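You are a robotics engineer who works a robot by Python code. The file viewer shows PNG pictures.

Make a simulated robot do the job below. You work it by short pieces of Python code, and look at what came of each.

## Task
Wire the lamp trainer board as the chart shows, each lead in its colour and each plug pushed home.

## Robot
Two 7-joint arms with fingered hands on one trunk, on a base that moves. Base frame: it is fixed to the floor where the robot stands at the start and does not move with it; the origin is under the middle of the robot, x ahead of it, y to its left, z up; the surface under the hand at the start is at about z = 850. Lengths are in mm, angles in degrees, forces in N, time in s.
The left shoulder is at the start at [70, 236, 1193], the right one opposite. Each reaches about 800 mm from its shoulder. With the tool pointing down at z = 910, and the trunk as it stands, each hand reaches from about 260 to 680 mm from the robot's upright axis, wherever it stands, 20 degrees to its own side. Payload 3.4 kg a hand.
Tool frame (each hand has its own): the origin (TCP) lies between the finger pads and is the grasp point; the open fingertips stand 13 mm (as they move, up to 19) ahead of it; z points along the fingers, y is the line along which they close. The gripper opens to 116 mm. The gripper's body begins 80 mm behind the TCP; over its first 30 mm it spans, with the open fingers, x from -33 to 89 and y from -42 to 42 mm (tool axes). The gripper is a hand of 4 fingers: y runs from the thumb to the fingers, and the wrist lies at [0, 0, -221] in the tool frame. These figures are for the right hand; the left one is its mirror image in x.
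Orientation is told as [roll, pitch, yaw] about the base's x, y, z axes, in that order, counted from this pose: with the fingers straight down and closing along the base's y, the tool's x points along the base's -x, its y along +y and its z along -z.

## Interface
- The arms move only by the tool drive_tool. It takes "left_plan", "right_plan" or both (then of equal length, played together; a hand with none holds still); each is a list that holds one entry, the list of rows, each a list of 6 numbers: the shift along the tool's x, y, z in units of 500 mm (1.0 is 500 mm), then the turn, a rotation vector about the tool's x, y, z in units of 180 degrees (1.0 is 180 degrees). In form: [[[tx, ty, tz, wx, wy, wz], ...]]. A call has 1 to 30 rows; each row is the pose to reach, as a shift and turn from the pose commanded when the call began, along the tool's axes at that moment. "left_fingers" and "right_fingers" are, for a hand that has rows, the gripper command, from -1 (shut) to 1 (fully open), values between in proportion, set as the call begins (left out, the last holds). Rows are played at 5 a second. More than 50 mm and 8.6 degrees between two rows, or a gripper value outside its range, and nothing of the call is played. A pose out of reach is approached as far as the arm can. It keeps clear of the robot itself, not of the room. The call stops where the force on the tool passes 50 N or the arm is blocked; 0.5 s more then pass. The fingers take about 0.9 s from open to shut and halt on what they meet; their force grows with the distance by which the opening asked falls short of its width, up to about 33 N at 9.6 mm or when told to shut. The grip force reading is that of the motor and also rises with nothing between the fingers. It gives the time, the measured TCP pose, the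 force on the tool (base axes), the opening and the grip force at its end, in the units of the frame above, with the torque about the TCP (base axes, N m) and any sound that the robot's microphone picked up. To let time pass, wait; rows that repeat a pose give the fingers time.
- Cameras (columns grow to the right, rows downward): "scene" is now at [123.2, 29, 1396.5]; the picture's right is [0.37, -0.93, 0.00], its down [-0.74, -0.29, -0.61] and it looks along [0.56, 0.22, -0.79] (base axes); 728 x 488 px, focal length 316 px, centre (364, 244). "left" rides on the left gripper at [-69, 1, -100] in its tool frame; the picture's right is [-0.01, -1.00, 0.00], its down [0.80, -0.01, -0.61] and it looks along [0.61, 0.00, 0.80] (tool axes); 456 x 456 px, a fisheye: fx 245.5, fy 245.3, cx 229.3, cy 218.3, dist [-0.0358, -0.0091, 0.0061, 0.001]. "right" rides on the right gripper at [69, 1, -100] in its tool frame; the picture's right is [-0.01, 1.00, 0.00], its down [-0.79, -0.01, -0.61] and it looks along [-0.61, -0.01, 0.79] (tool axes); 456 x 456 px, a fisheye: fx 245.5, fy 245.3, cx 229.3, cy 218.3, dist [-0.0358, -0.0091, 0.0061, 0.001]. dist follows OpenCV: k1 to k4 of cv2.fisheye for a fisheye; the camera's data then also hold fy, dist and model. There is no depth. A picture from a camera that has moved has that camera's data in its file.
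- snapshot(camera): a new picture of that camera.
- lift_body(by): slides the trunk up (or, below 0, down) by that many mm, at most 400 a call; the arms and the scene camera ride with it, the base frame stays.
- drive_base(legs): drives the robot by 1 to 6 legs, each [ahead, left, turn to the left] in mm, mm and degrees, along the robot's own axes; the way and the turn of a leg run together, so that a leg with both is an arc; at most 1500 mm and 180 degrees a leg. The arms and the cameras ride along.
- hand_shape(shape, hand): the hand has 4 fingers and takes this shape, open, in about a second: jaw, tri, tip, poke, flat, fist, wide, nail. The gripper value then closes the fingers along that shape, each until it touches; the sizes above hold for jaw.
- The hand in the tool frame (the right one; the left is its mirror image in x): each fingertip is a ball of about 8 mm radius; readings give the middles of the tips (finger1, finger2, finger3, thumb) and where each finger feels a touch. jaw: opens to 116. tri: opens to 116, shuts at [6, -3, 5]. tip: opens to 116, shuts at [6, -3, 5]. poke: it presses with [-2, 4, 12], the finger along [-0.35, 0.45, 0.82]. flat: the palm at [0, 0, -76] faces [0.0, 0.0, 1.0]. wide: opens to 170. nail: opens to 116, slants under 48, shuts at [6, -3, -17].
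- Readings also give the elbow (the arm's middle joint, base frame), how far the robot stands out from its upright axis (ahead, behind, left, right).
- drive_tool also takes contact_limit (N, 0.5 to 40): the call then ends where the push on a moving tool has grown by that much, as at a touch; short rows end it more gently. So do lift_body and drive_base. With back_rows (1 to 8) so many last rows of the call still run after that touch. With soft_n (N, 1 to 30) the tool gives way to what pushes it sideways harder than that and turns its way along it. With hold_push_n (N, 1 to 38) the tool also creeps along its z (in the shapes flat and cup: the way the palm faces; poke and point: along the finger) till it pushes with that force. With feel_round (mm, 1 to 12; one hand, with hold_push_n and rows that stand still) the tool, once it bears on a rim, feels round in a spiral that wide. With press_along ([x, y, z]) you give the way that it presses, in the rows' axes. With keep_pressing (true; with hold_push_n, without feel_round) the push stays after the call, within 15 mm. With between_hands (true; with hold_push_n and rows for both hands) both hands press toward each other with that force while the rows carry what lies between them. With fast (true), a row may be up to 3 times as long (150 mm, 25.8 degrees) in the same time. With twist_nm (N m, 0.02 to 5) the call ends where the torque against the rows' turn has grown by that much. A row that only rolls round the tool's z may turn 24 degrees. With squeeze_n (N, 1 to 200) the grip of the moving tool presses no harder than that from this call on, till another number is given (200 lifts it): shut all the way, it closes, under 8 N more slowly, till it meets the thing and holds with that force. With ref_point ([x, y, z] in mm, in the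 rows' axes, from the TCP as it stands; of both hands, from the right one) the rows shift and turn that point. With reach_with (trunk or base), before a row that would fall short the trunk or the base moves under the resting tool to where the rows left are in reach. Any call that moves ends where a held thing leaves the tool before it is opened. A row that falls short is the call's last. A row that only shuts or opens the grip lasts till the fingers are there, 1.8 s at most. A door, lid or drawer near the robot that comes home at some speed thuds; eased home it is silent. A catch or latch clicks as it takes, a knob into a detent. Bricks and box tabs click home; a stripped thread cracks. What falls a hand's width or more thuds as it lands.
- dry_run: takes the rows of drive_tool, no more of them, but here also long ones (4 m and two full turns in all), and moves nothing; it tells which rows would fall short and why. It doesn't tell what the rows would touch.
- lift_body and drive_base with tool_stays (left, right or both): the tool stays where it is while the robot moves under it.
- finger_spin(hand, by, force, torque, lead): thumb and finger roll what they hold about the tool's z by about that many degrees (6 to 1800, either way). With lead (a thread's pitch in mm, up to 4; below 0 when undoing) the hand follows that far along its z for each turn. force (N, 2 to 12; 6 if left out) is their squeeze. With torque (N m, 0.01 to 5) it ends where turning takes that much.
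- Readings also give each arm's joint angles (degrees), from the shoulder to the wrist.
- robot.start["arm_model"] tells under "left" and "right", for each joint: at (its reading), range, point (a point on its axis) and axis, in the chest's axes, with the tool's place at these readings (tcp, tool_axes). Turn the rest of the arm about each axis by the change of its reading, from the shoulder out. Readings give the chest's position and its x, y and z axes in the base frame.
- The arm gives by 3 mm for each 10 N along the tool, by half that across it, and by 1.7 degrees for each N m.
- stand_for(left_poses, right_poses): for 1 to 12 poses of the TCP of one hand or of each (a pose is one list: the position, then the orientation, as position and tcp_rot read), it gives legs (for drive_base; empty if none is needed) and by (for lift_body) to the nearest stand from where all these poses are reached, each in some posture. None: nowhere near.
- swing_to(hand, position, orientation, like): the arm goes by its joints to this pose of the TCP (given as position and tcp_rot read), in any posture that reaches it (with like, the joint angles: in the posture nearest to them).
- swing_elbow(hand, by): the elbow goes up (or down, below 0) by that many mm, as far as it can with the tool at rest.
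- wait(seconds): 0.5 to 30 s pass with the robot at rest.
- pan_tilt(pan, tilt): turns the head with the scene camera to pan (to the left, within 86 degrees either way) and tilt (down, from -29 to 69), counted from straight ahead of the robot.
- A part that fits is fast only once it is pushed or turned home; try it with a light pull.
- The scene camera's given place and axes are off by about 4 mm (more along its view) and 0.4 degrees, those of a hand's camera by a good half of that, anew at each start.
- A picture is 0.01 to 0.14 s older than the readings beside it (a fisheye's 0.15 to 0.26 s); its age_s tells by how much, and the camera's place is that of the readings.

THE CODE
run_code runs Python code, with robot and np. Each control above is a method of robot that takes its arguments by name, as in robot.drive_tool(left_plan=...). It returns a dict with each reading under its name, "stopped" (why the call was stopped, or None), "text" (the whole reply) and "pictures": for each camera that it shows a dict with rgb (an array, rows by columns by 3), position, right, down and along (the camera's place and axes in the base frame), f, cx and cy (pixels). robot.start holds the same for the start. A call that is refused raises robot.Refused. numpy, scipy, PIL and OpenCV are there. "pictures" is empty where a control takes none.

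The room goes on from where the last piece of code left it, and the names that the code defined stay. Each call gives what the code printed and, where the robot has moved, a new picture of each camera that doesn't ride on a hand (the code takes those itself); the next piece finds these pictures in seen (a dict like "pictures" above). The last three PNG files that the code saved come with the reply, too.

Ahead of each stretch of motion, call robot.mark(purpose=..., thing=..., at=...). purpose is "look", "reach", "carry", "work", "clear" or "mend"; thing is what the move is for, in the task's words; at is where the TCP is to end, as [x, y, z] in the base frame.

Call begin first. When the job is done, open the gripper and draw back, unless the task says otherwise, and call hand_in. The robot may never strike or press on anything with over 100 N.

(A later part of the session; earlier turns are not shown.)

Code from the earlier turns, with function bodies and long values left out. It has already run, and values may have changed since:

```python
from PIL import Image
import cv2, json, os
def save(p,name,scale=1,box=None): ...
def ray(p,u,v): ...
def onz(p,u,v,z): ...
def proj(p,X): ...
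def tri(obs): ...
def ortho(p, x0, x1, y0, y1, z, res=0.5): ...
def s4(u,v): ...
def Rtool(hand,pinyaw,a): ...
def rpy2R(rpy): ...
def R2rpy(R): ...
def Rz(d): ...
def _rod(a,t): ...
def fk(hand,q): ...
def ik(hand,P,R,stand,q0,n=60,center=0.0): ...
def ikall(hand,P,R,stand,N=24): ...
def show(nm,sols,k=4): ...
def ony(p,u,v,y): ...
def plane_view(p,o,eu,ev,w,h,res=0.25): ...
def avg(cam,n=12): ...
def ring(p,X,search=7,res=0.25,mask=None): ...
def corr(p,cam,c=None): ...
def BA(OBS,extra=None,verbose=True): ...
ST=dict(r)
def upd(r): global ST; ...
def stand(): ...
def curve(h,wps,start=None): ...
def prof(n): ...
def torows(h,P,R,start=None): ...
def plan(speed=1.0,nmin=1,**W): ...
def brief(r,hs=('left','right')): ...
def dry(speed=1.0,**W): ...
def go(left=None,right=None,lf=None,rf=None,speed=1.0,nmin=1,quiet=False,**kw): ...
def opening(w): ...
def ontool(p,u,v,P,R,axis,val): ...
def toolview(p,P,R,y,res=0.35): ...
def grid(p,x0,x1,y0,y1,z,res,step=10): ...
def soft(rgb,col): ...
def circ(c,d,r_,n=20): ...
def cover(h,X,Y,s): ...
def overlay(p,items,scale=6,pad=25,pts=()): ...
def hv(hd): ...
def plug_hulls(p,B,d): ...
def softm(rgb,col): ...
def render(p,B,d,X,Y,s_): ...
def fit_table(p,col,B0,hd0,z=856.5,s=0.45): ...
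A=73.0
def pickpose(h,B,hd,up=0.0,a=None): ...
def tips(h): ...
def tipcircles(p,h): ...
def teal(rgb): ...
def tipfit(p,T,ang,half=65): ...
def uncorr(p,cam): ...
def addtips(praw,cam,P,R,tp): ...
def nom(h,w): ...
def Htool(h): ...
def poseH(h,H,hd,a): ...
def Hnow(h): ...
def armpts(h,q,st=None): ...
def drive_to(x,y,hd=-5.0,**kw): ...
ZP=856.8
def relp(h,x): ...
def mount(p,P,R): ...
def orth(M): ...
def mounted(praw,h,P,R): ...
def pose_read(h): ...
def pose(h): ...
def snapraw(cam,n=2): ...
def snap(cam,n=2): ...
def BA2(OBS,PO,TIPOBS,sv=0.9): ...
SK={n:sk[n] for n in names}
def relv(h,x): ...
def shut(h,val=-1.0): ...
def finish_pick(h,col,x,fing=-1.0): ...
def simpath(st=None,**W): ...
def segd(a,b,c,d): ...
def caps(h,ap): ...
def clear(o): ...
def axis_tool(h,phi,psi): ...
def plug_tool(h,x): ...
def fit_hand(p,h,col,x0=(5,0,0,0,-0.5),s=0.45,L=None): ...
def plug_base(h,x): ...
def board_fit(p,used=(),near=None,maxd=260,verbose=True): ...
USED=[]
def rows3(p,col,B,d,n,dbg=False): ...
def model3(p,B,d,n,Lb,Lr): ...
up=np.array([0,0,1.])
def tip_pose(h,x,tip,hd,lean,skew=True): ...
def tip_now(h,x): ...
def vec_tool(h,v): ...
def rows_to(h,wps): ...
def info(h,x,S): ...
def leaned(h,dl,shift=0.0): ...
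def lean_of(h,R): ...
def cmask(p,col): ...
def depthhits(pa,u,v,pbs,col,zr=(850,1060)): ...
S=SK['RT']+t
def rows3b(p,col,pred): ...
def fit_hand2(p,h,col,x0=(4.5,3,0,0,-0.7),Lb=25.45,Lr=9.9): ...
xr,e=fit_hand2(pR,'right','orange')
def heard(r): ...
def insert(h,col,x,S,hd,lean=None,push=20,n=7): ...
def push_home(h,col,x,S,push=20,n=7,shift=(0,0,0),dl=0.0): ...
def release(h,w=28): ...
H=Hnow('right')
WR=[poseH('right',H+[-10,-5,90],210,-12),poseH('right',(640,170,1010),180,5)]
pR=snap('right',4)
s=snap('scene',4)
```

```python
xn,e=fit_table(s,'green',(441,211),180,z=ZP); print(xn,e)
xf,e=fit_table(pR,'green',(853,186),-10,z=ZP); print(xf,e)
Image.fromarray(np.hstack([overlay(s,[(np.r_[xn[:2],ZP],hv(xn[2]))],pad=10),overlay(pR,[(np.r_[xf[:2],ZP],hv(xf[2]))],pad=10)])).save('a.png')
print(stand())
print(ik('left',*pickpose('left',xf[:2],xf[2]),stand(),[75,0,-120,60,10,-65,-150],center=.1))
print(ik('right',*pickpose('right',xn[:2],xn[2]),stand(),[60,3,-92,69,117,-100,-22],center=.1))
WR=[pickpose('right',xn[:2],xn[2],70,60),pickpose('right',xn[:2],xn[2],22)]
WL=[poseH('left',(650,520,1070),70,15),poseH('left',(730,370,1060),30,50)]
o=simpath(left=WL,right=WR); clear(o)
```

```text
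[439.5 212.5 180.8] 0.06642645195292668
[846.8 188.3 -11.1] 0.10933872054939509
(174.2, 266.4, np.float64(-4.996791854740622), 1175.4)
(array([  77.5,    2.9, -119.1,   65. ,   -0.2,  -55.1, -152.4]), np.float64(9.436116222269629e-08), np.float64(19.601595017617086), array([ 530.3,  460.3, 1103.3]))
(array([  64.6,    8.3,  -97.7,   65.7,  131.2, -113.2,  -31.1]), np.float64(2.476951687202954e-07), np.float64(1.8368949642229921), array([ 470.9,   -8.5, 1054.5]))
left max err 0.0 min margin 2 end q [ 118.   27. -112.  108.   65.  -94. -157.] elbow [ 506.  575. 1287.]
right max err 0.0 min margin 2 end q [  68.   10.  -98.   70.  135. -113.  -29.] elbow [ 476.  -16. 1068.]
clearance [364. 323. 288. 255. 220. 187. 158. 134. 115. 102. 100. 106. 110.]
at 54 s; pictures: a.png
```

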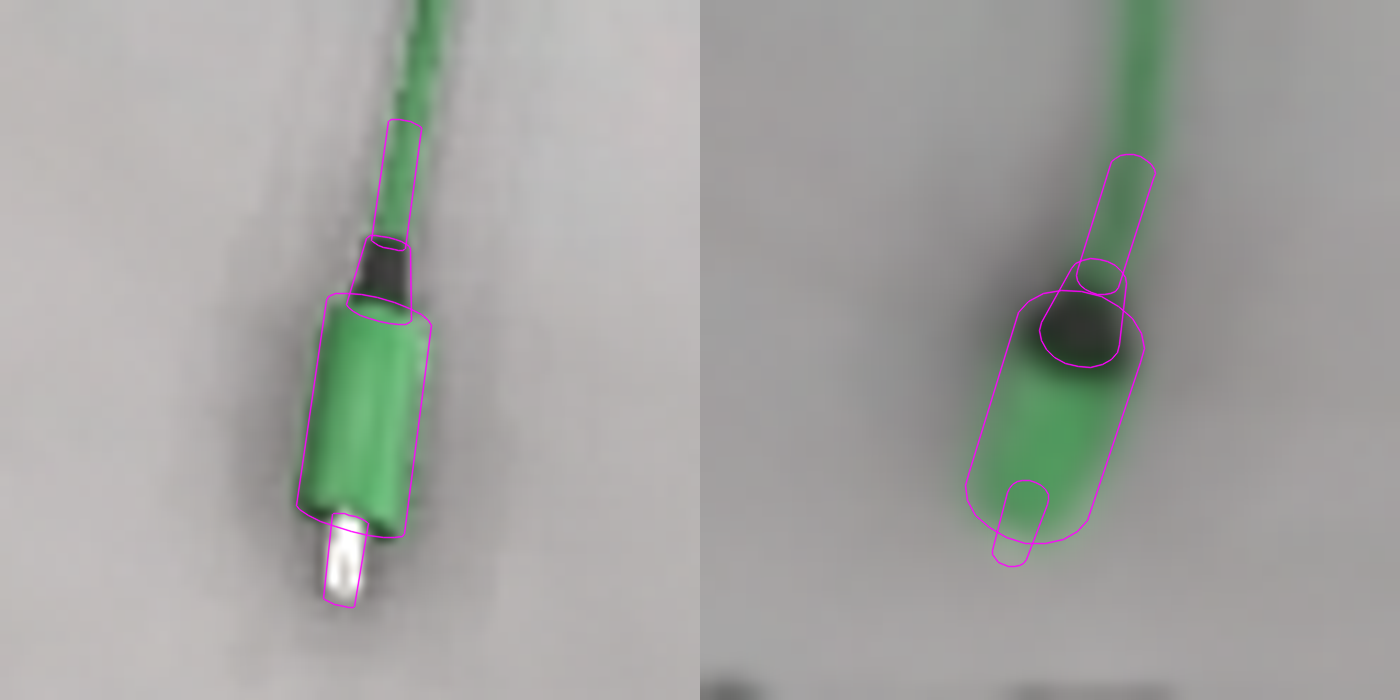

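```python
def plug_hulls(p,B,d):
    parts={'body':np.vstack([circ(B,d,7),circ(B+25.3*d,d,7)]),'pin':np.vstack([circ(B+25.3*d,d,2.3),circ(B+35.5*d,d,2.0)]),'rel':np.vstack([circ(B,d,4.3),circ(B-10*d,d,3.0)]),'cord':np.vstack([circ(B-10*d,d,2.3),circ(B-25*d,d,2.3)])}
    return {k:cv2.convexHull(proj(p,v).astype(np.float32))[:,0] for k,v in parts.items()}
def look_plug(h,col,x,name='a.png'):
    p=snap(h); x,e=fit_table(p,col,x[:2],x[2],z=ZP); print(h,x,round(e,2),relp(h,x))
    Image.fromarray(overlay(p,[(np.r_[x[:2],ZP],hv(x[2]))],pad=10,pts=tipcircles(p,h))).save(name); return x,e
def fl(v): return [float(a) for a in v]
rr_=dry(left=WL,right=WR)
if 'every row is in reach' in rr_['text']:
    robot.mark(purpose="reach", thing="green lead, near plug", at=fl(pickpose('right',xn[:2],xn[2])[0]))
    r=go(left=WL,right=WR,rf=opening(25),lf=opening(25))
    xn,e=look_plug('right','green',xn)
```

```text
13 every row is in reach
left fingertips at the last pose, as now bent (base frame): [[739.0, 399.0, 1092.0], [717.0, 388.0, 1063.0], [740.0, 349.0, 1063.0], [761.0, 361.0, 1091.0]]
right fingertips at the last pose, as now bent (base frame): [[425.0, 232.0, 913.0], [435.0, 232.0, 876.0], [436.0, 188.0, 876.0], [425.0, 188.0, 913.0]]
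left [734.4, 372.8, 1083.5] [-0.4, -50.4, 30.0] F [-0.1, 0.0, 0.2] w 25.9 g 0.1 q [114.0, 29.0, -107.0, 110.0, 62.0, -98.0, -158.0]
right [432.6, 211.5, 894.1] [0.6, 72.8, 1.5] F [-0.1, 0.1, 0.7] w 24.3 g 0.0 q [64.0, 10.0, -94.0, 70.0, 131.0, -114.0, -28.0]
t 57.7 stopped None chest [179.5, 265.4, 1177.9] ["left joints allow a turn about the tool's z of: [20.0, -340.0]", "right joints allow a turn about the tool's z of: [220.0, -140.0]"]
right [438.8 214.7 181.5] 0.17 back 5.2 side 3.3 up 18.4 dyaw -0.7
at 58 s; pictures: scene, a.png
```

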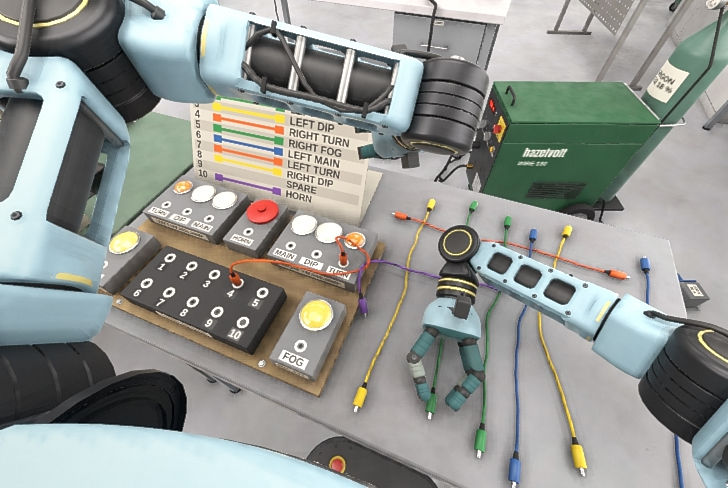

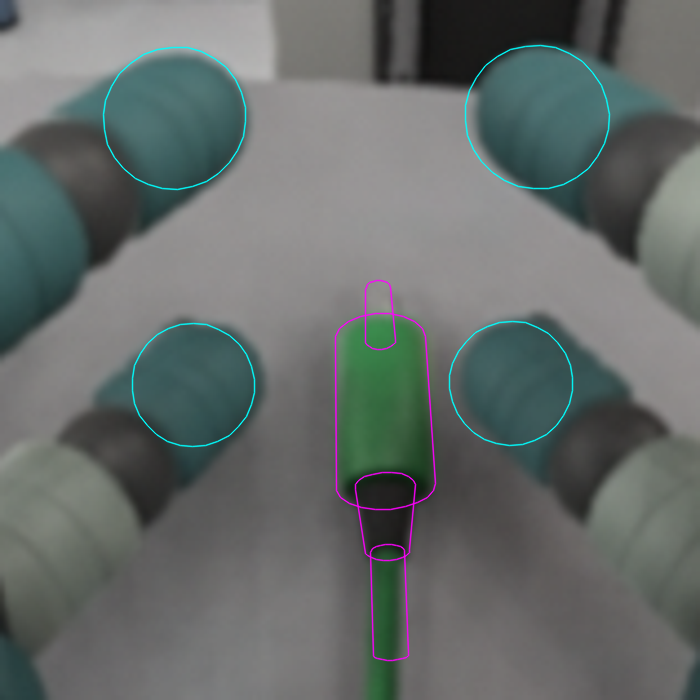

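```python
import re
def cmdpos(h):
    t=robot.dry_run(**{h+'_plan':[[[0]*6]]})['text']; m=re.search(h+r' fingertips at the last pose.*?: (\[\[.*?\]\])',t)
    T=np.array(json.loads(m.group(1))); R=pose(h)[1]
    return T.mean(0)-R@np.mean(ST[h+'_fingertips'],0)
print('cmd-meas',cmdpos('right')-pose('right')[0],cmdpos('left')-pose('left')[0])
ok,xn=finish_pick('right','green',xn)
print('cmd-meas',cmdpos('right')-pose('right')[0])
```

```text
cmd-meas [ 1.8 -0.6  1.2] [ 1.9 -0.6 -2.9]
None [440.9 214.3 180.9] 0.17 back 6.0 side 0.1 up 1.7 dyaw 0.4 [-0.1, -0.9, 0.6]
right [434.3, 214.5, 878.1] [0.6, 73.1, 1.8] F [-1.1, -0.2, 1.6] w 3.2 g 33.0 q [65.0, 8.0, -99.0, 65.0, 132.0, -113.0, -32.0]
t 60.6 stopped None chest [179.2, 265.4, 1178.2] ['right_touch: [-, [-18.7, 4.9, 4.4], [-20.0, -7.8, 3.8], -]', "right joints allow a turn about the tool's z of: [220.0, -140.0]"]
cmd-meas [ 1.1 -0.2  0.9]
at 61 s; pictures: scene, a.png
```

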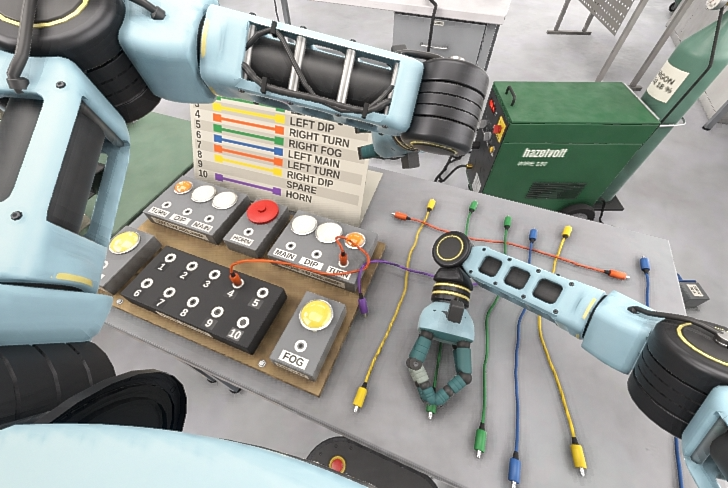

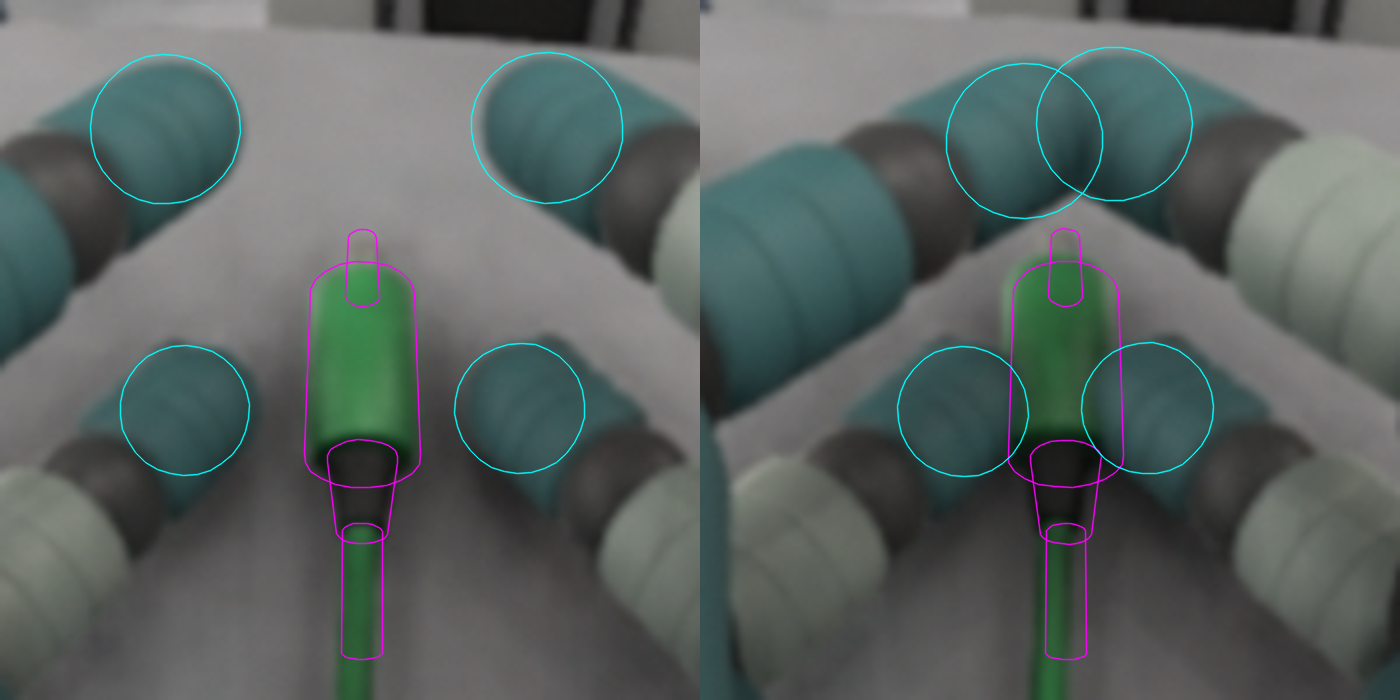

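```python
DN={'right':-1.7}
H=Hnow('right')
WR=[poseH('right',H+[6,-3,26],181,64),poseH('right',(H[0]+62,H[1]-70,922),190,0)]
WL=[poseH('left',(800,270,1000),5,66),pickpose('left',xf[:2],xf[2],28)]
o=simpath(left=WL,right=WR); clear(o)
rr_=dry(left=WL,right=WR)
```

```text
left max err 0.0 min margin 14 end q [  86.    2. -126.   70.    7.  -56. -148.] elbow [ 537.  455. 1143.]
right max err 0.0 min margin 5 end q [ 93.  42. -99. 134.  87. -83. -13.] elbow [ 432. -158. 1185.]
clearance [ 99.  59.  29.  11. -24. -22.  14.  48.  66.  82.  89.]
11 left hand would fall short: row 5, 6 (row 5: the arm would meet the other arm; short by 13.0 mm and 3.0 degrees; the last pose is in reach with the trunk moved by -100.0 mm; with reach_with the robot looks for a place from which the rows are in reach)
right hand would fall short: row 5, 6 (row 5: the arm would meet the other arm; short by 5.0 mm and 4.0 degrees; another posture of the arm reaches the last pose; with reach_with the robot looks for a place from which the rows are in reach)
left fingertips at the last pose, as now bent (base frame): [[869.0, 206.0, 919.0], [858.0, 208.0, 883.0], [849.0, 168.0, 883.0], [859.0, 165.0, 918.0]]
right fingertips at the last pose, as now bent (base frame): [[460.0, 142.0, 924.0], [496.0, 154.0, 924.0], [500.0, 132.0, 924.0], [462.0, 134.0, 926.0]]
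at 61 s; pictures: scene
```

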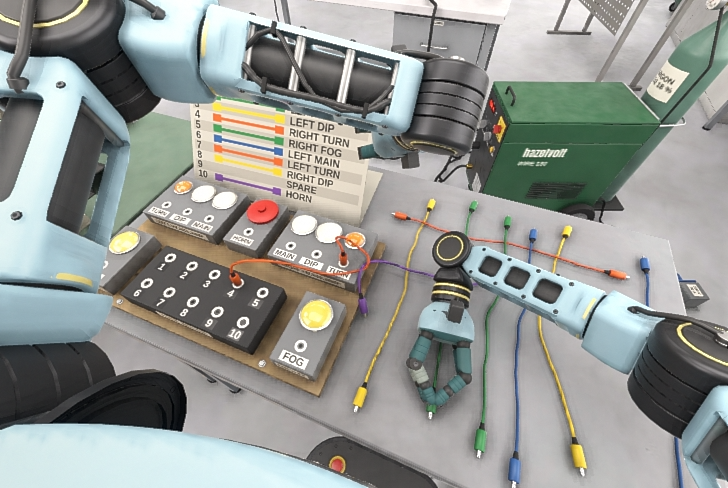

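```python
LAG={}
_plan0=plan
def plan(speed=1.0,nmin=1,**W):
    if not LAG: return _plan0(speed,nmin,**W)
    parts={h:_plan0(speed,nmin,**{h:w})[0][h] for h,w in W.items() if w}
    n=max(len(v[0])+LAG.get(h,0) for h,v in parts.items()); out={}
    for h,(P,R) in parts.items():
        P0,R0_=pose(h); k=LAG.get(h,0); m=n-k-len(P)
        out[h]=(np.array([P0]*k+list(P)+[P[-1]]*m),np.array([R0_]*k+list(R)+[R[-1]]*m))
    return out,n
def checked(speed=1.0,lag=None,minclear=15,**kw):
    """dry-run, then move if all is well"""
    LAG.clear(); LAG.update(lag or {}); W={h:kw[h] for h in ('left','right') if kw.get(h)}
    try:
        pl_,n=plan(speed,**W); k=np.unique(np.linspace(0,n-1,min(n,30)).round().astype(int))
        t=robot.dry_run(**{h+'_plan':[torows(h,P[k],R[k])] for h,(P,R) in pl_.items()})['text']
        if 'every row is in reach' not in t:
            print('NOT MOVED',t); clear(simpath(**W)); return None
        return go(speed=speed,**kw)
    finally: LAG.clear()
LAG.update(left=6); clear(simpath(left=WL,right=WR)); LAG.clear()
robot.mark(purpose="reach", thing="green lead, far plug", at=fl(pickpose('left',xf[:2],xf[2])[0]))
r=checked(lag={'left':6},left=WL,right=WR)
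if r: xf,e=look_plug('left','green',xf)
```

```text
left max err 0.0 min margin 15 end q [  87.    1. -128.   70.    8.  -56. -147.] elbow [ 537.  453. 1146.]
right max err 0.0 min margin 5 end q [ 93.  42. -99. 134.  86. -84. -13.] elbow [ 432. -158. 1184.]
clearance [107.  84.  69.  62.  63.  60.  45.  34.  44.  69.  76.  78.  85.  89.]
left [855.3, 186.2, 904.0] [0.0, -72.8, -11.1] F [-0.6, -0.2, 0.4] w 25.7 g 0.1 q [86.0, 2.0, -126.0, 70.0, 8.0, -56.0, -148.0]
right [480.0, 141.2, 926.8] [-0.2, 0.3, 10.2] F [0.1, 0.2, -0.4] w 3.2 g 32.9 q [92.0, 42.0, -98.0, 134.0, 87.0, -85.0, -13.0]
t 64.7 stopped None chest [178.8, 264.2, 1177.3] ['right_touch: [-, [-18.6, 4.7, 4.3], [-19.7, -8.0, 3.3], -]', "left joints allow a turn about the tool's z of: [40.0, -300.0]", "right joints allow a turn about the tool's z of: [180.0, -150.0]"]
Traceback (most recent call last):
  File "code53", line 25, in <module>
    if r: xf,e=look_plug('left','green',xf)
               ~~~~~~~~~^^^^^^^^^^^^^^^^^^^
  File "code50", line 6, in look_plug
    p=snap(h); x,e=fit_table(p,col,x[:2],x[2],z=ZP); print(h,x,round(e,2),relp(h,x))
                   ~~~~~~~~~^^^^^^^^^^^^^^^^^^^^^^^
  File "code18", line 22, in fit_table
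    o=least_squares(f,x,x_scale=[1,1,4],jac=lambda x:np.stack([(f(x+e)-f(x-e))/(2*e.sum()) for e in np.diag([.1,.1,.4])],1)); x=o.x
ValueError: Residuals are not finite in the initial point.
at 65 s; pictures: scene
```

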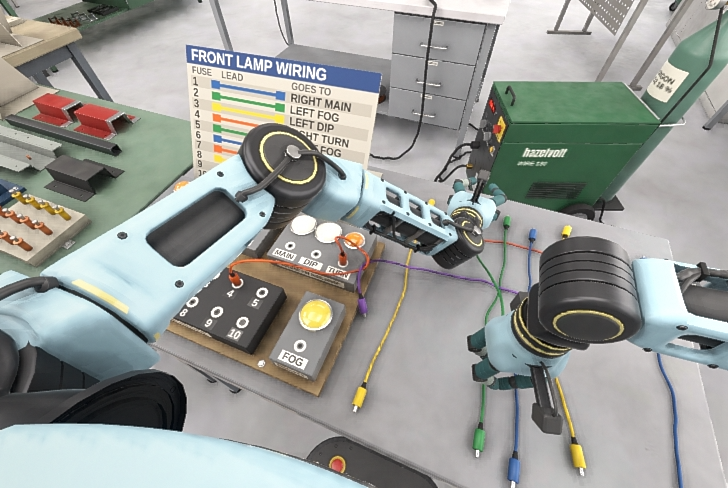

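```python
pL=snap('left'); save(pL,'l.png',2); Image.fromarray(grid(pL,780,920,110,270,ZP,.2)).save('a.png')
```

```text
at 65 s; pictures: l.png, a.png
```

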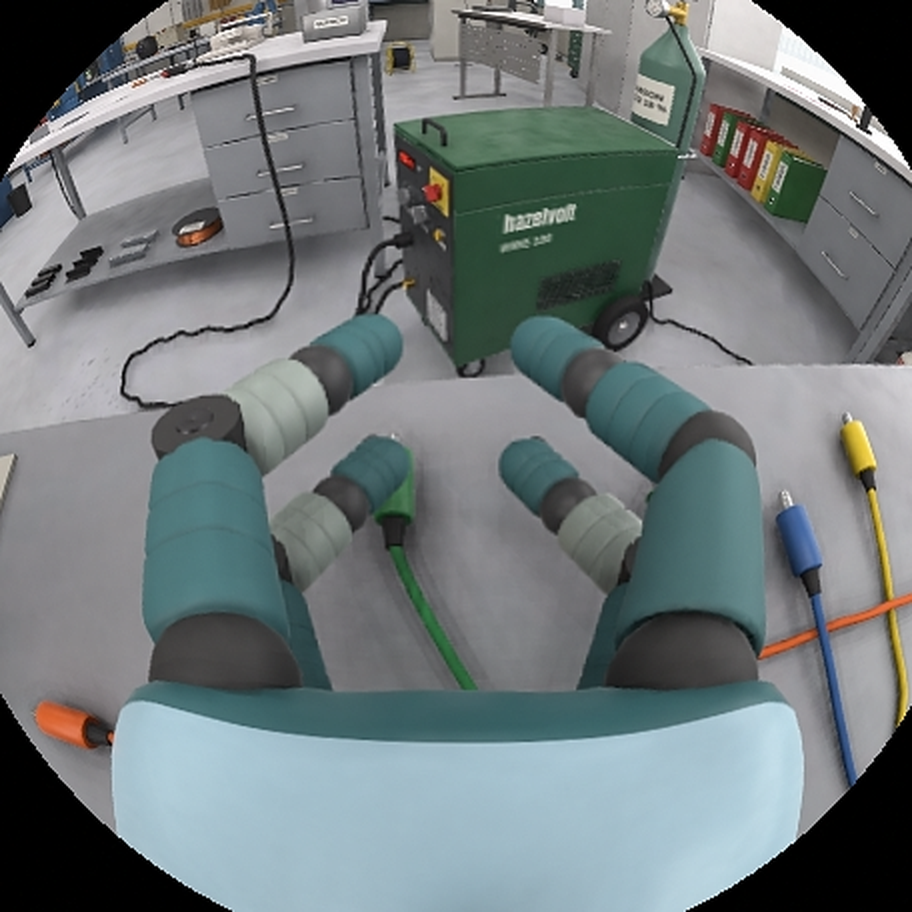

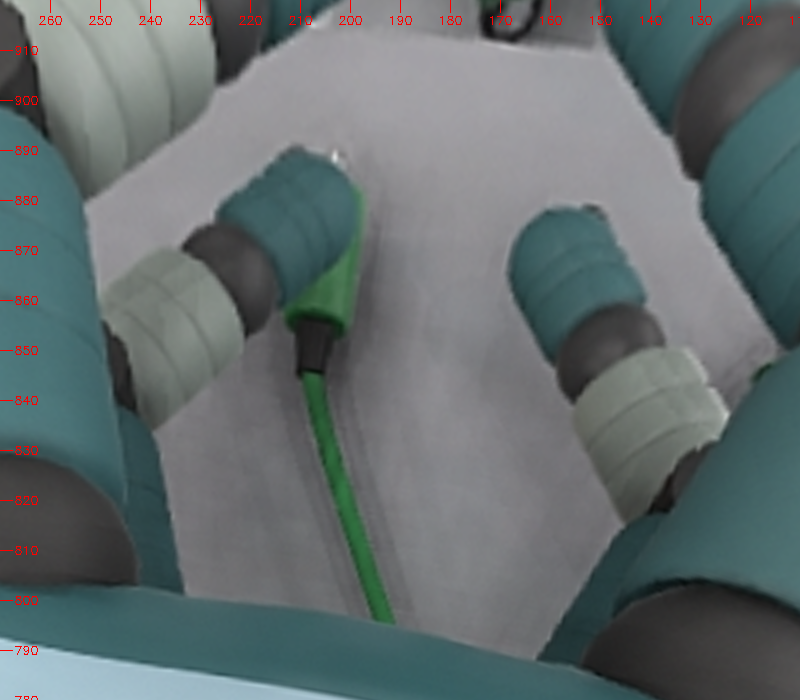

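```python
xf=np.array([854,206.5,-7.])
r=checked(left=[pickpose('left',xf[:2],xf[2],17)],nmin=2)
xf,e=look_plug('left','green',xf,'b.png')
if e<0.2: ok,xf=finish_pick('left','green',xf)
```

```text
left [860.3, 207.2, 893.6] [0.1, -72.8, -7.4] F [0.5, -0.3, -0.1] w 25.7 g 0.0 q [85.0, 2.0, -127.0, 69.0, 8.0, -58.0, -148.0]
t 65.7 stopped None chest [178.8, 264.2, 1177.3] ['right_touch: [-, [-18.9, 5.0, 3.8], [-19.8, -8.6, 4.4], -]', "left joints allow a turn about the tool's z of: [40.0, -320.0]"]
left [855.3 208.   -7.3] 0.12 back 3.4 side -0.1 up 17.6 dyaw -0.0
None [855.1 206.8  -7. ] 0.14 back 5.3 side 1.1 up 2.0 dyaw 0.4 [0.2, 0.0, -0.8]
left [862.0, 206.4, 877.3] [1.0, -73.1, -7.6] F [0.6, -0.2, -0.9] w 4.3 g 33.3 q [82.0, 0.0, -127.0, 64.0, 7.0, -58.0, -147.0]
t 68.8 stopped None chest [178.8, 264.1, 1177.3] ['left_touch: [-, [19.2, 5.6, 4.2], [18.4, -7.4, 4.1], -]', 'right_touch: [-, [-19.0, 4.9, 4.4], [-20.2, -8.4, 3.1], -]', "left joints allow a turn about the tool's z of: [40.0, -330.0]"]
at 69 s; pictures: scene, b.png, a.png
```

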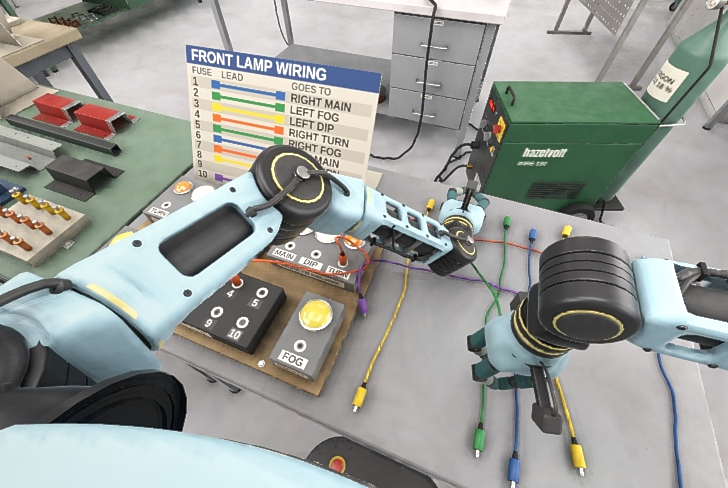

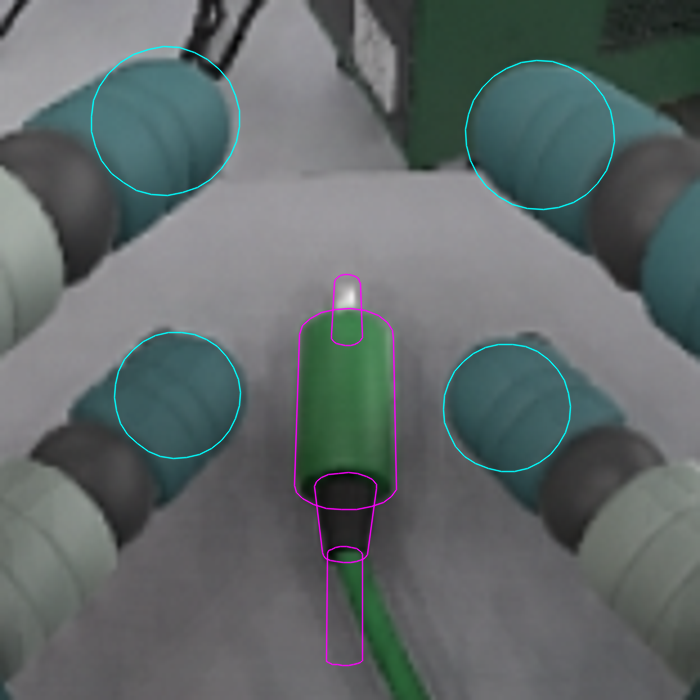

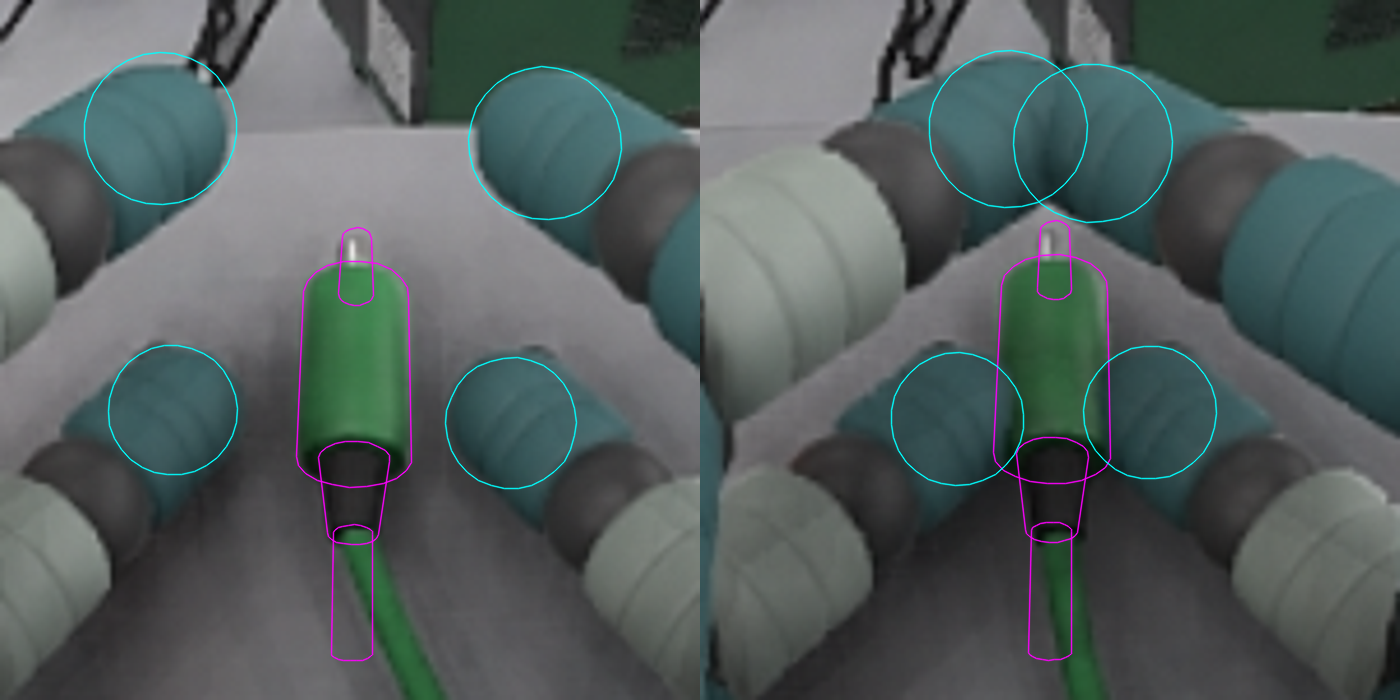

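```python
DN={'right':-2.2,'left':-2.2}
H=Hnow('left')
WL=[poseH('left',H+[-10,2,32],-5,68),poseH('left',(750,290,1050),40,35),poseH('left',(603,615,1075),100,-12)]
WR=[poseH('right',(490,160,1020),205,-8),poseH('right',(560,320,1070),235,A-90)]
robot.mark(purpose="carry", thing="green lead to fuse 2 and LEFT FOG", at=fl(SK['2']+[0,0,30]))
r=checked(left=WL,right=WR,speed=.95)
```

```text
left [599.3, 636.1, 1071.1] [0.0, 12.1, 99.5] F [-0.2, 0.3, -0.4] w 4.3 g 32.8 q [97.0, 90.0, -77.0, 107.0, 106.0, -102.0, -145.0]
right [547.3, 304.2, 1069.2] [-0.2, -17.2, 54.9] F [-0.2, -0.2, -0.9] w 3.2 g 33.1 q [101.0, 17.0, -81.0, 111.0, 94.0, -84.0, -54.0]
t 74.1 stopped None chest [179.7, 266.5, 1179.3] ['left_touch: [-, [18.8, 5.8, 4.2], [19.4, -7.5, 4.4], -]', 'right_touch: [-, [-19.6, 4.9, 4.9], [-19.4, -8.1, 4.2], -]', "left joints allow a turn about the tool's z of: [20.0, -310.0]", "right joints allow a turn about the tool's z of: [230.0, -110.0]"]
at 74 s; pictures: scene
```

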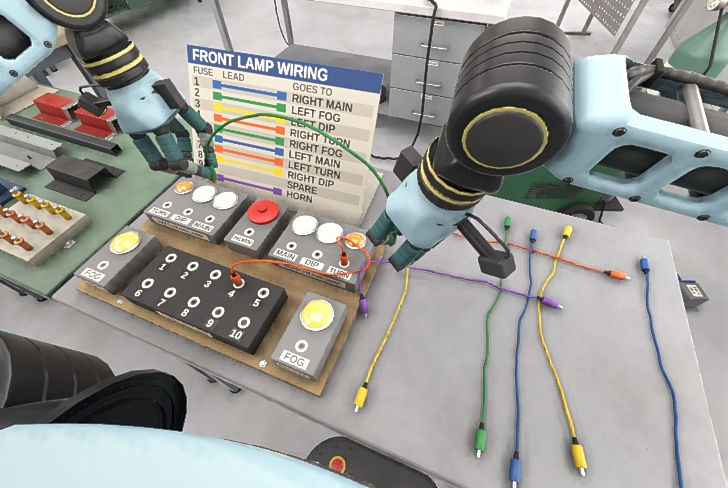

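```python
r=drive_to(130,600)
pR=snap('right'); xr,e=fit_hand2(pR,'right','green',(5,2,0,-1,DN['right'])); print(xr,e)
t,obs=board_fit(pR,USED)
WR=[tip_pose('right',xr,SK['2']+[0,0,60],235,18),tip_pose('right',xr,SK['2']+[0,0,9],235,18)]
WL=[poseH('left',(565,945,985),100,A-90)]
r=checked(left=WL,right=WR,speed=.8)
def aim(h,col,x,name,extra=True):
    p=snap(h); x,e=fit_hand2(p,h,col,x); t,obs=board_fit(p,USED); S=SK[name]+t
    print(x,e,'tip-socket',tip_now(h,x)-S,'axis',np.round(plug_base(h,x)[1],3).tolist())
    o='left' if h=='right' else 'right'; s=snap('scene')
    Image.fromarray(np.hstack([overlay(p,[plug_base(h,x)],pad=25,pts=[circ(S,up,10,30)]),overlay(s,[plug_base(h,x)],pad=25,pts=[circ(S,up,10,30)])])).save('a.png')
    save(p,'h.png',2); return x,S
xr,S=aim('right','green',xr,'2')
```

```text
stand [ 127.1  599.7   -4.6 1177.7] None
[ 6.5 -0.7 -0.3 -1.2 -2.2] [ 0.1 -0.9  0.7 11. ]
board shift [ 1.2 -0.6 -0. ] [('8', 0.91, [0.0, -0.0])]
left [560.5, 963.1, 984.2] [0.0, 17.1, 99.9] F [0.4, -0.4, -0.5] w 4.3 g 33.2 q [88.0, 94.0, -84.0, 109.0, 106.0, -85.0, -151.0]
right [506.1, 654.3, 936.7] [0.3, -17.8, 54.7] F [0.1, -0.4, 0.0] w 3.2 g 33.4 q [90.0, 15.0, -95.0, 112.0, 77.0, -71.0, -50.0]
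t 78.8 stopped None chest [132.7, 599.5, 1174.5] ['left_touch: [-, [18.4, 5.6, 3.5], [19.1, -7.4, 4.1], -]', 'right_touch: [-, [-20.4, 4.3, 5.0], [-20.4, -6.9, 4.0], -]', "left joints allow a turn about the tool's z of: [20.0, -320.0]", "right joints allow a turn about the tool's z of: [250.0, -120.0]"]
board shift [ 0.2 -0.5 -1.4] [('3', 0.93, [-0.1, -0.0]), ('7', 0.93, [0.0, 0.3]), ('8', 0.91, [0.2, 0.1]), ('H', 0.89, [-0.3, -0.2])]
[ 7.3 -0.6  0.3 -0.8 -2.2] [ 0.1 -0.5  0.4  8. ] tip-socket [-0.1 -0.1 11.7] axis [0.005, 0.025, -1.0]
at 79 s; pictures: scene, a.png, h.png
```

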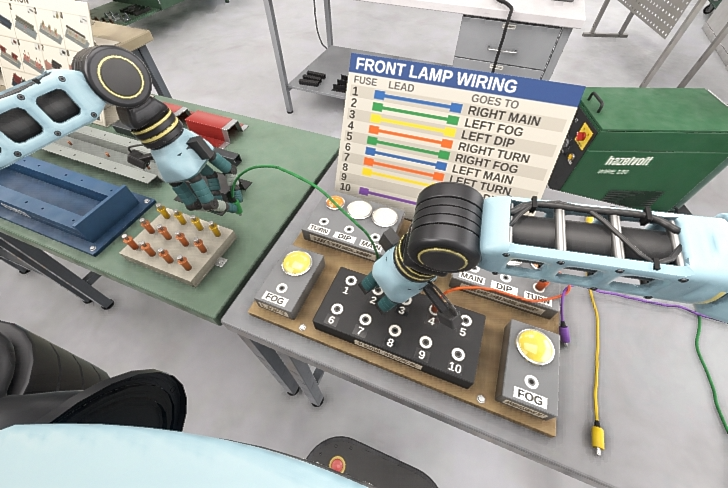

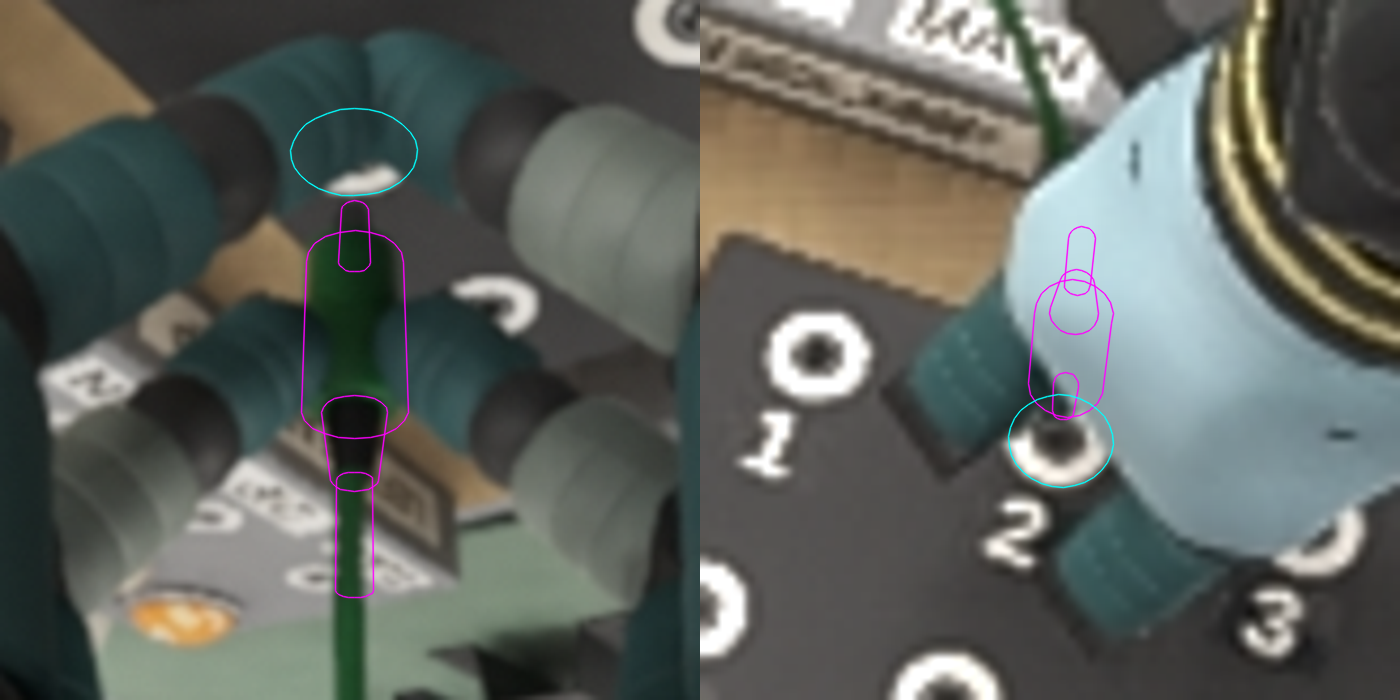

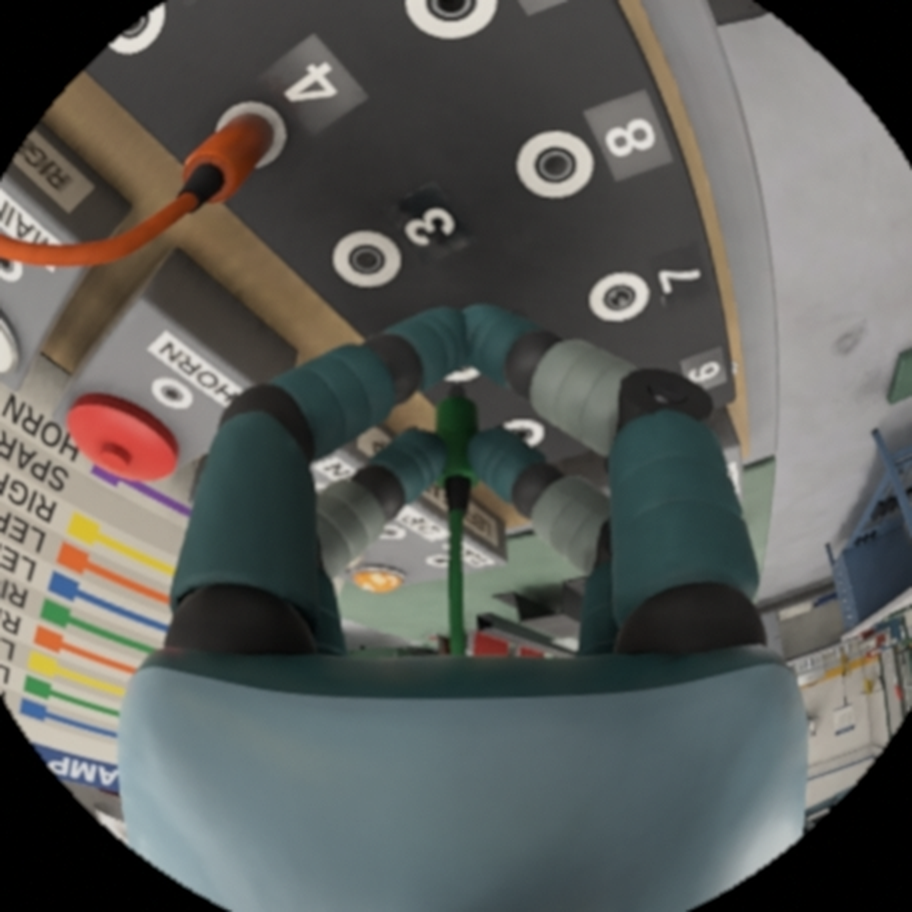

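```python
xr,e=fit_hand2(snap('right'),'right','green',(6.3,-1,0,-.8,-3.2)); print(xr,e,tip_now('right',xr)-S)
def enter(h,col,x,S,hd,lean):
    z0=(tip_now(h,x)-S)[2]; zs=[z for z in (6,) if z<z0-2]+[2.0,-0.5,-3,-5.5]
    W=[tip_pose(h,x,S+[0,0,z],hd,lean) for z in zs]
    r=upd(robot.drive_tool(**{h+'_plan':rows_to(h,W)},contact_limit=7)); p=snap(h); t,_=board_fit(p,USED+[CUR],verbose=False); x2,e=fit_hand2(p,h,col,x)
    d=tip_now(h,x2)-(SK[CUR]+t)
    print('enter',np.round(d,1),x2,'F',ST[h+'_wrist_force'],bool(r['stopped']),heard(r),ST.get(h+'_touch'))
    Image.fromarray(overlay(p,[plug_base(h,x2)],pad=25,pts=[circ(SK[CUR]+t,up,10,30)])).save('b.png')
    return d,x2,SK[CUR]+t
def plug_in(h,col,x,S,name,hd,lean,push=20):
    global CUR; CUR=name
    robot.mark(purpose="work", thing=f"{col} plug into socket {LBL.get(name,'fuse '+name)}", at=fl(tip_pose(h,x,S-[0,0,10],hd,lean)[0]))
    d,x2,S2=enter(h,col,x,S,hd,lean)
    if d[2]<-1.5 and np.hypot(*d[:2])<2.3:
        F=np.array(ST[h+'_wrist_force']); sh=np.r_[np.clip(F[:2]*0.4,-1,1),0]*(np.hypot(*F[:2])>1.2)
        ok=push_home(h,col,x2,S2,push=push,shift=sh)
        if ok: USED.append(name)
        return ok
    return False
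LBL={'LF':'LEFT FOG','RF':'RIGHT FOG','H':'HORN','LM':'LEFT MAIN','LD':'LEFT DIP','LT':'LEFT TURN','RM':'RIGHT MAIN','RD':'RIGHT DIP','RT':'RIGHT TURN'}
ok=plug_in('right','green',xr,S,'2',235,15.5)
```

```text
[ 6.6  0.8  0.3 -0.8 -3.2] [ 0.1 -0.4  0.3  6. ] [ 0.1  0.2 10.9]
enter [-0.2 -1.2 -3.8] [ 7.   4.1 -1.8 -1.1 -3.2] F [1.4, -1.0, 0.5] True [] [None, [-20.3, 4.8, 5.7], [-20.4, -6.8, 4.5], None]
push [ 0.  -2.  -7.3] [ 7.7  4.9 -2.1 -1.1 -3.2] [-1.1, -1.9, 18.8] None ['heard: snap'] [None, [-20.0, 4.8, 3.9], [-20.5, -6.9, 4.0], None]
at 82 s; pictures: scene, b.png, a.png
```

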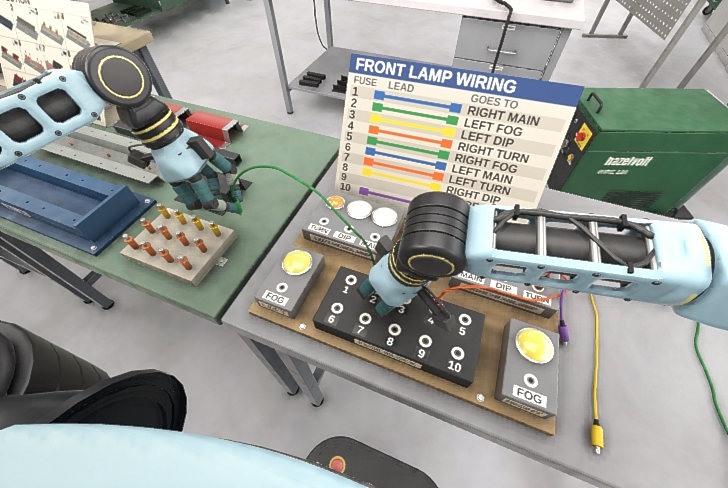

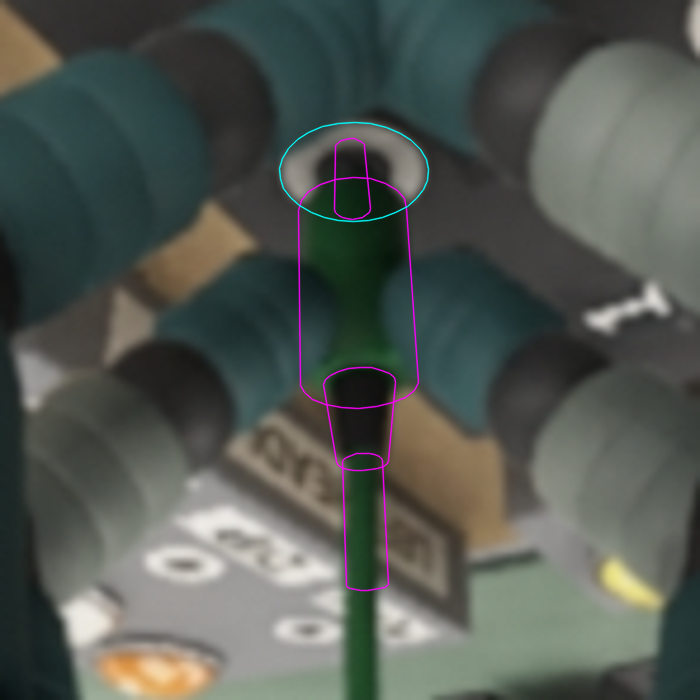

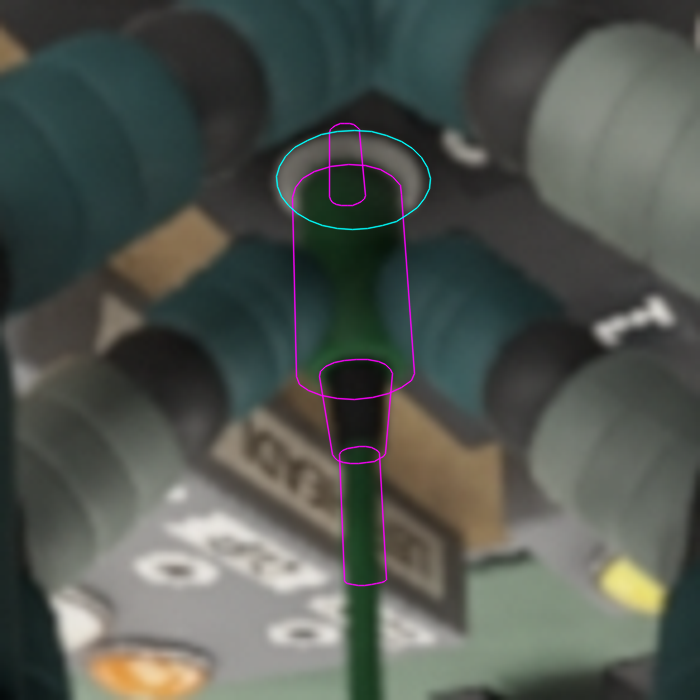

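```python
p=snap('right',4); x2,e=fit_hand2(p,'right','green',(7.5,4,0,-1,-4)); t,_=board_fit(p,USED); print(x2,tip_now('right',x2)-SK['2']-t,ST['right_position'],Hnow('right')-SK['2']-t)
def seat_view(p,name,t=np.zeros(3),pad=12):
    return overlay(p,[(SK[name]+t+[0,0,25.3],np.array([0,0,-1.]))],pad=pad,pts=[circ(SK[name]+t,up,10,30)])
q=dict(p); q['rgb']=(255*(p['rgb']/255.)**0.55).astype(np.uint8)
Image.fromarray(np.hstack([seat_view(q,'2',t),seat_view(q,'4',t)])).save('a.png')
```

```text
board shift [0.5 0.1 0.4] [('3', 0.88, [0.7, -0.2]), ('7', 0.88, [-0.4, 0.6]), ('8', 0.88, [-0.0, -0.1]), ('H', 0.88, [-0.4, -0.1])]
[ 7.2  5.1 -2.1 -1.1 -4. ] [ 0.2 -0.8 -8.6] [505.6, 656.8, 918.0] [-2.2 -0.3 19.1]
at 82 s; pictures: a.png
```

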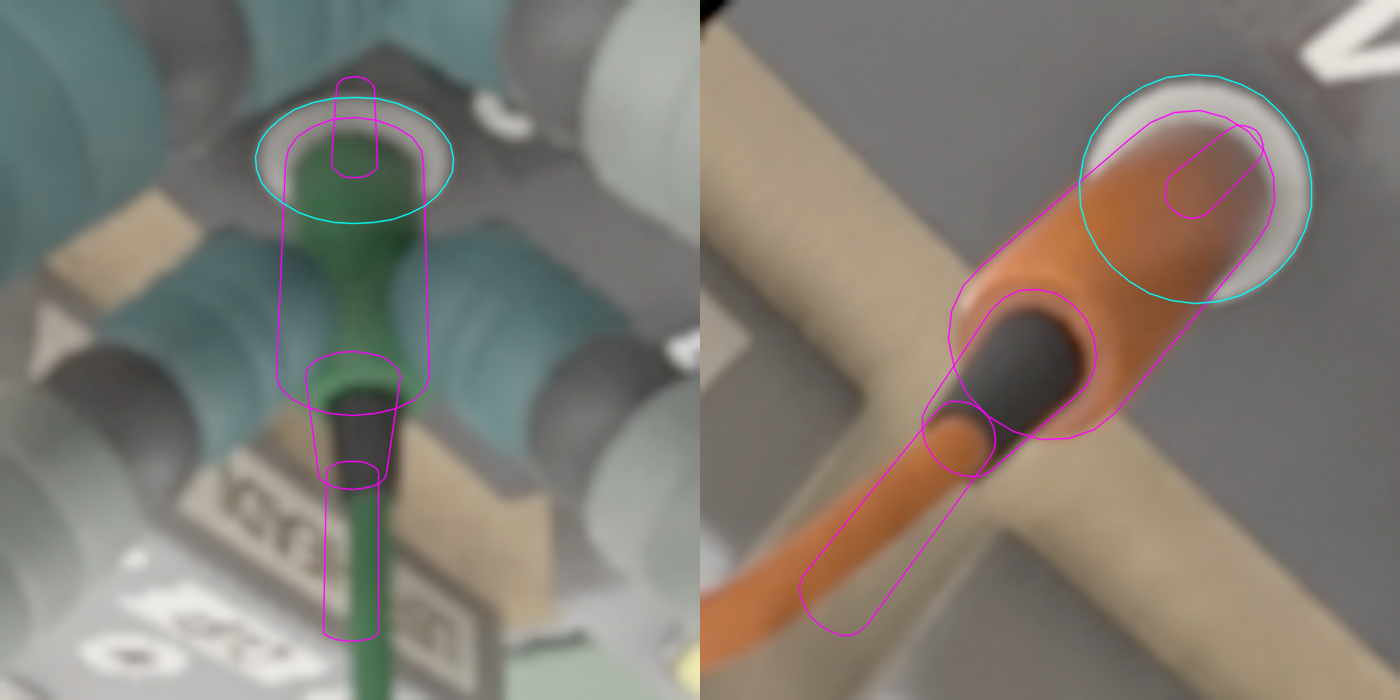

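```python
ok=push_home('right','green',x2,SK['2']+t,push=22,n=4,shift=2.0*hv(235))
p=snap('right',4); t,_=board_fit(p,USED); q=dict(p); q['rgb']=(255*(p['rgb']/255.)**0.55).astype(np.uint8)
Image.fromarray(seat_view(q,'2',t)).save('a.png')
```

```text
push [ 0.1  1.  -9. ] [ 7.5  2.1 -2.1 -1.  -4. ] [0.3, 0.3, 21.6] None [] [None, [-20.0, 5.4, 4.4], [-19.8, -6.6, 3.3], None]
board shift [0.1 1.3 0.1] [('3', 0.89, [0.3, -0.3]), ('7', 0.86, [-0.6, 0.8]), ('8', 0.88, [0.2, -0.1]), ('H', 0.88, [-0.3, -0.1])]
at 84 s; pictures: scene, a.png
```

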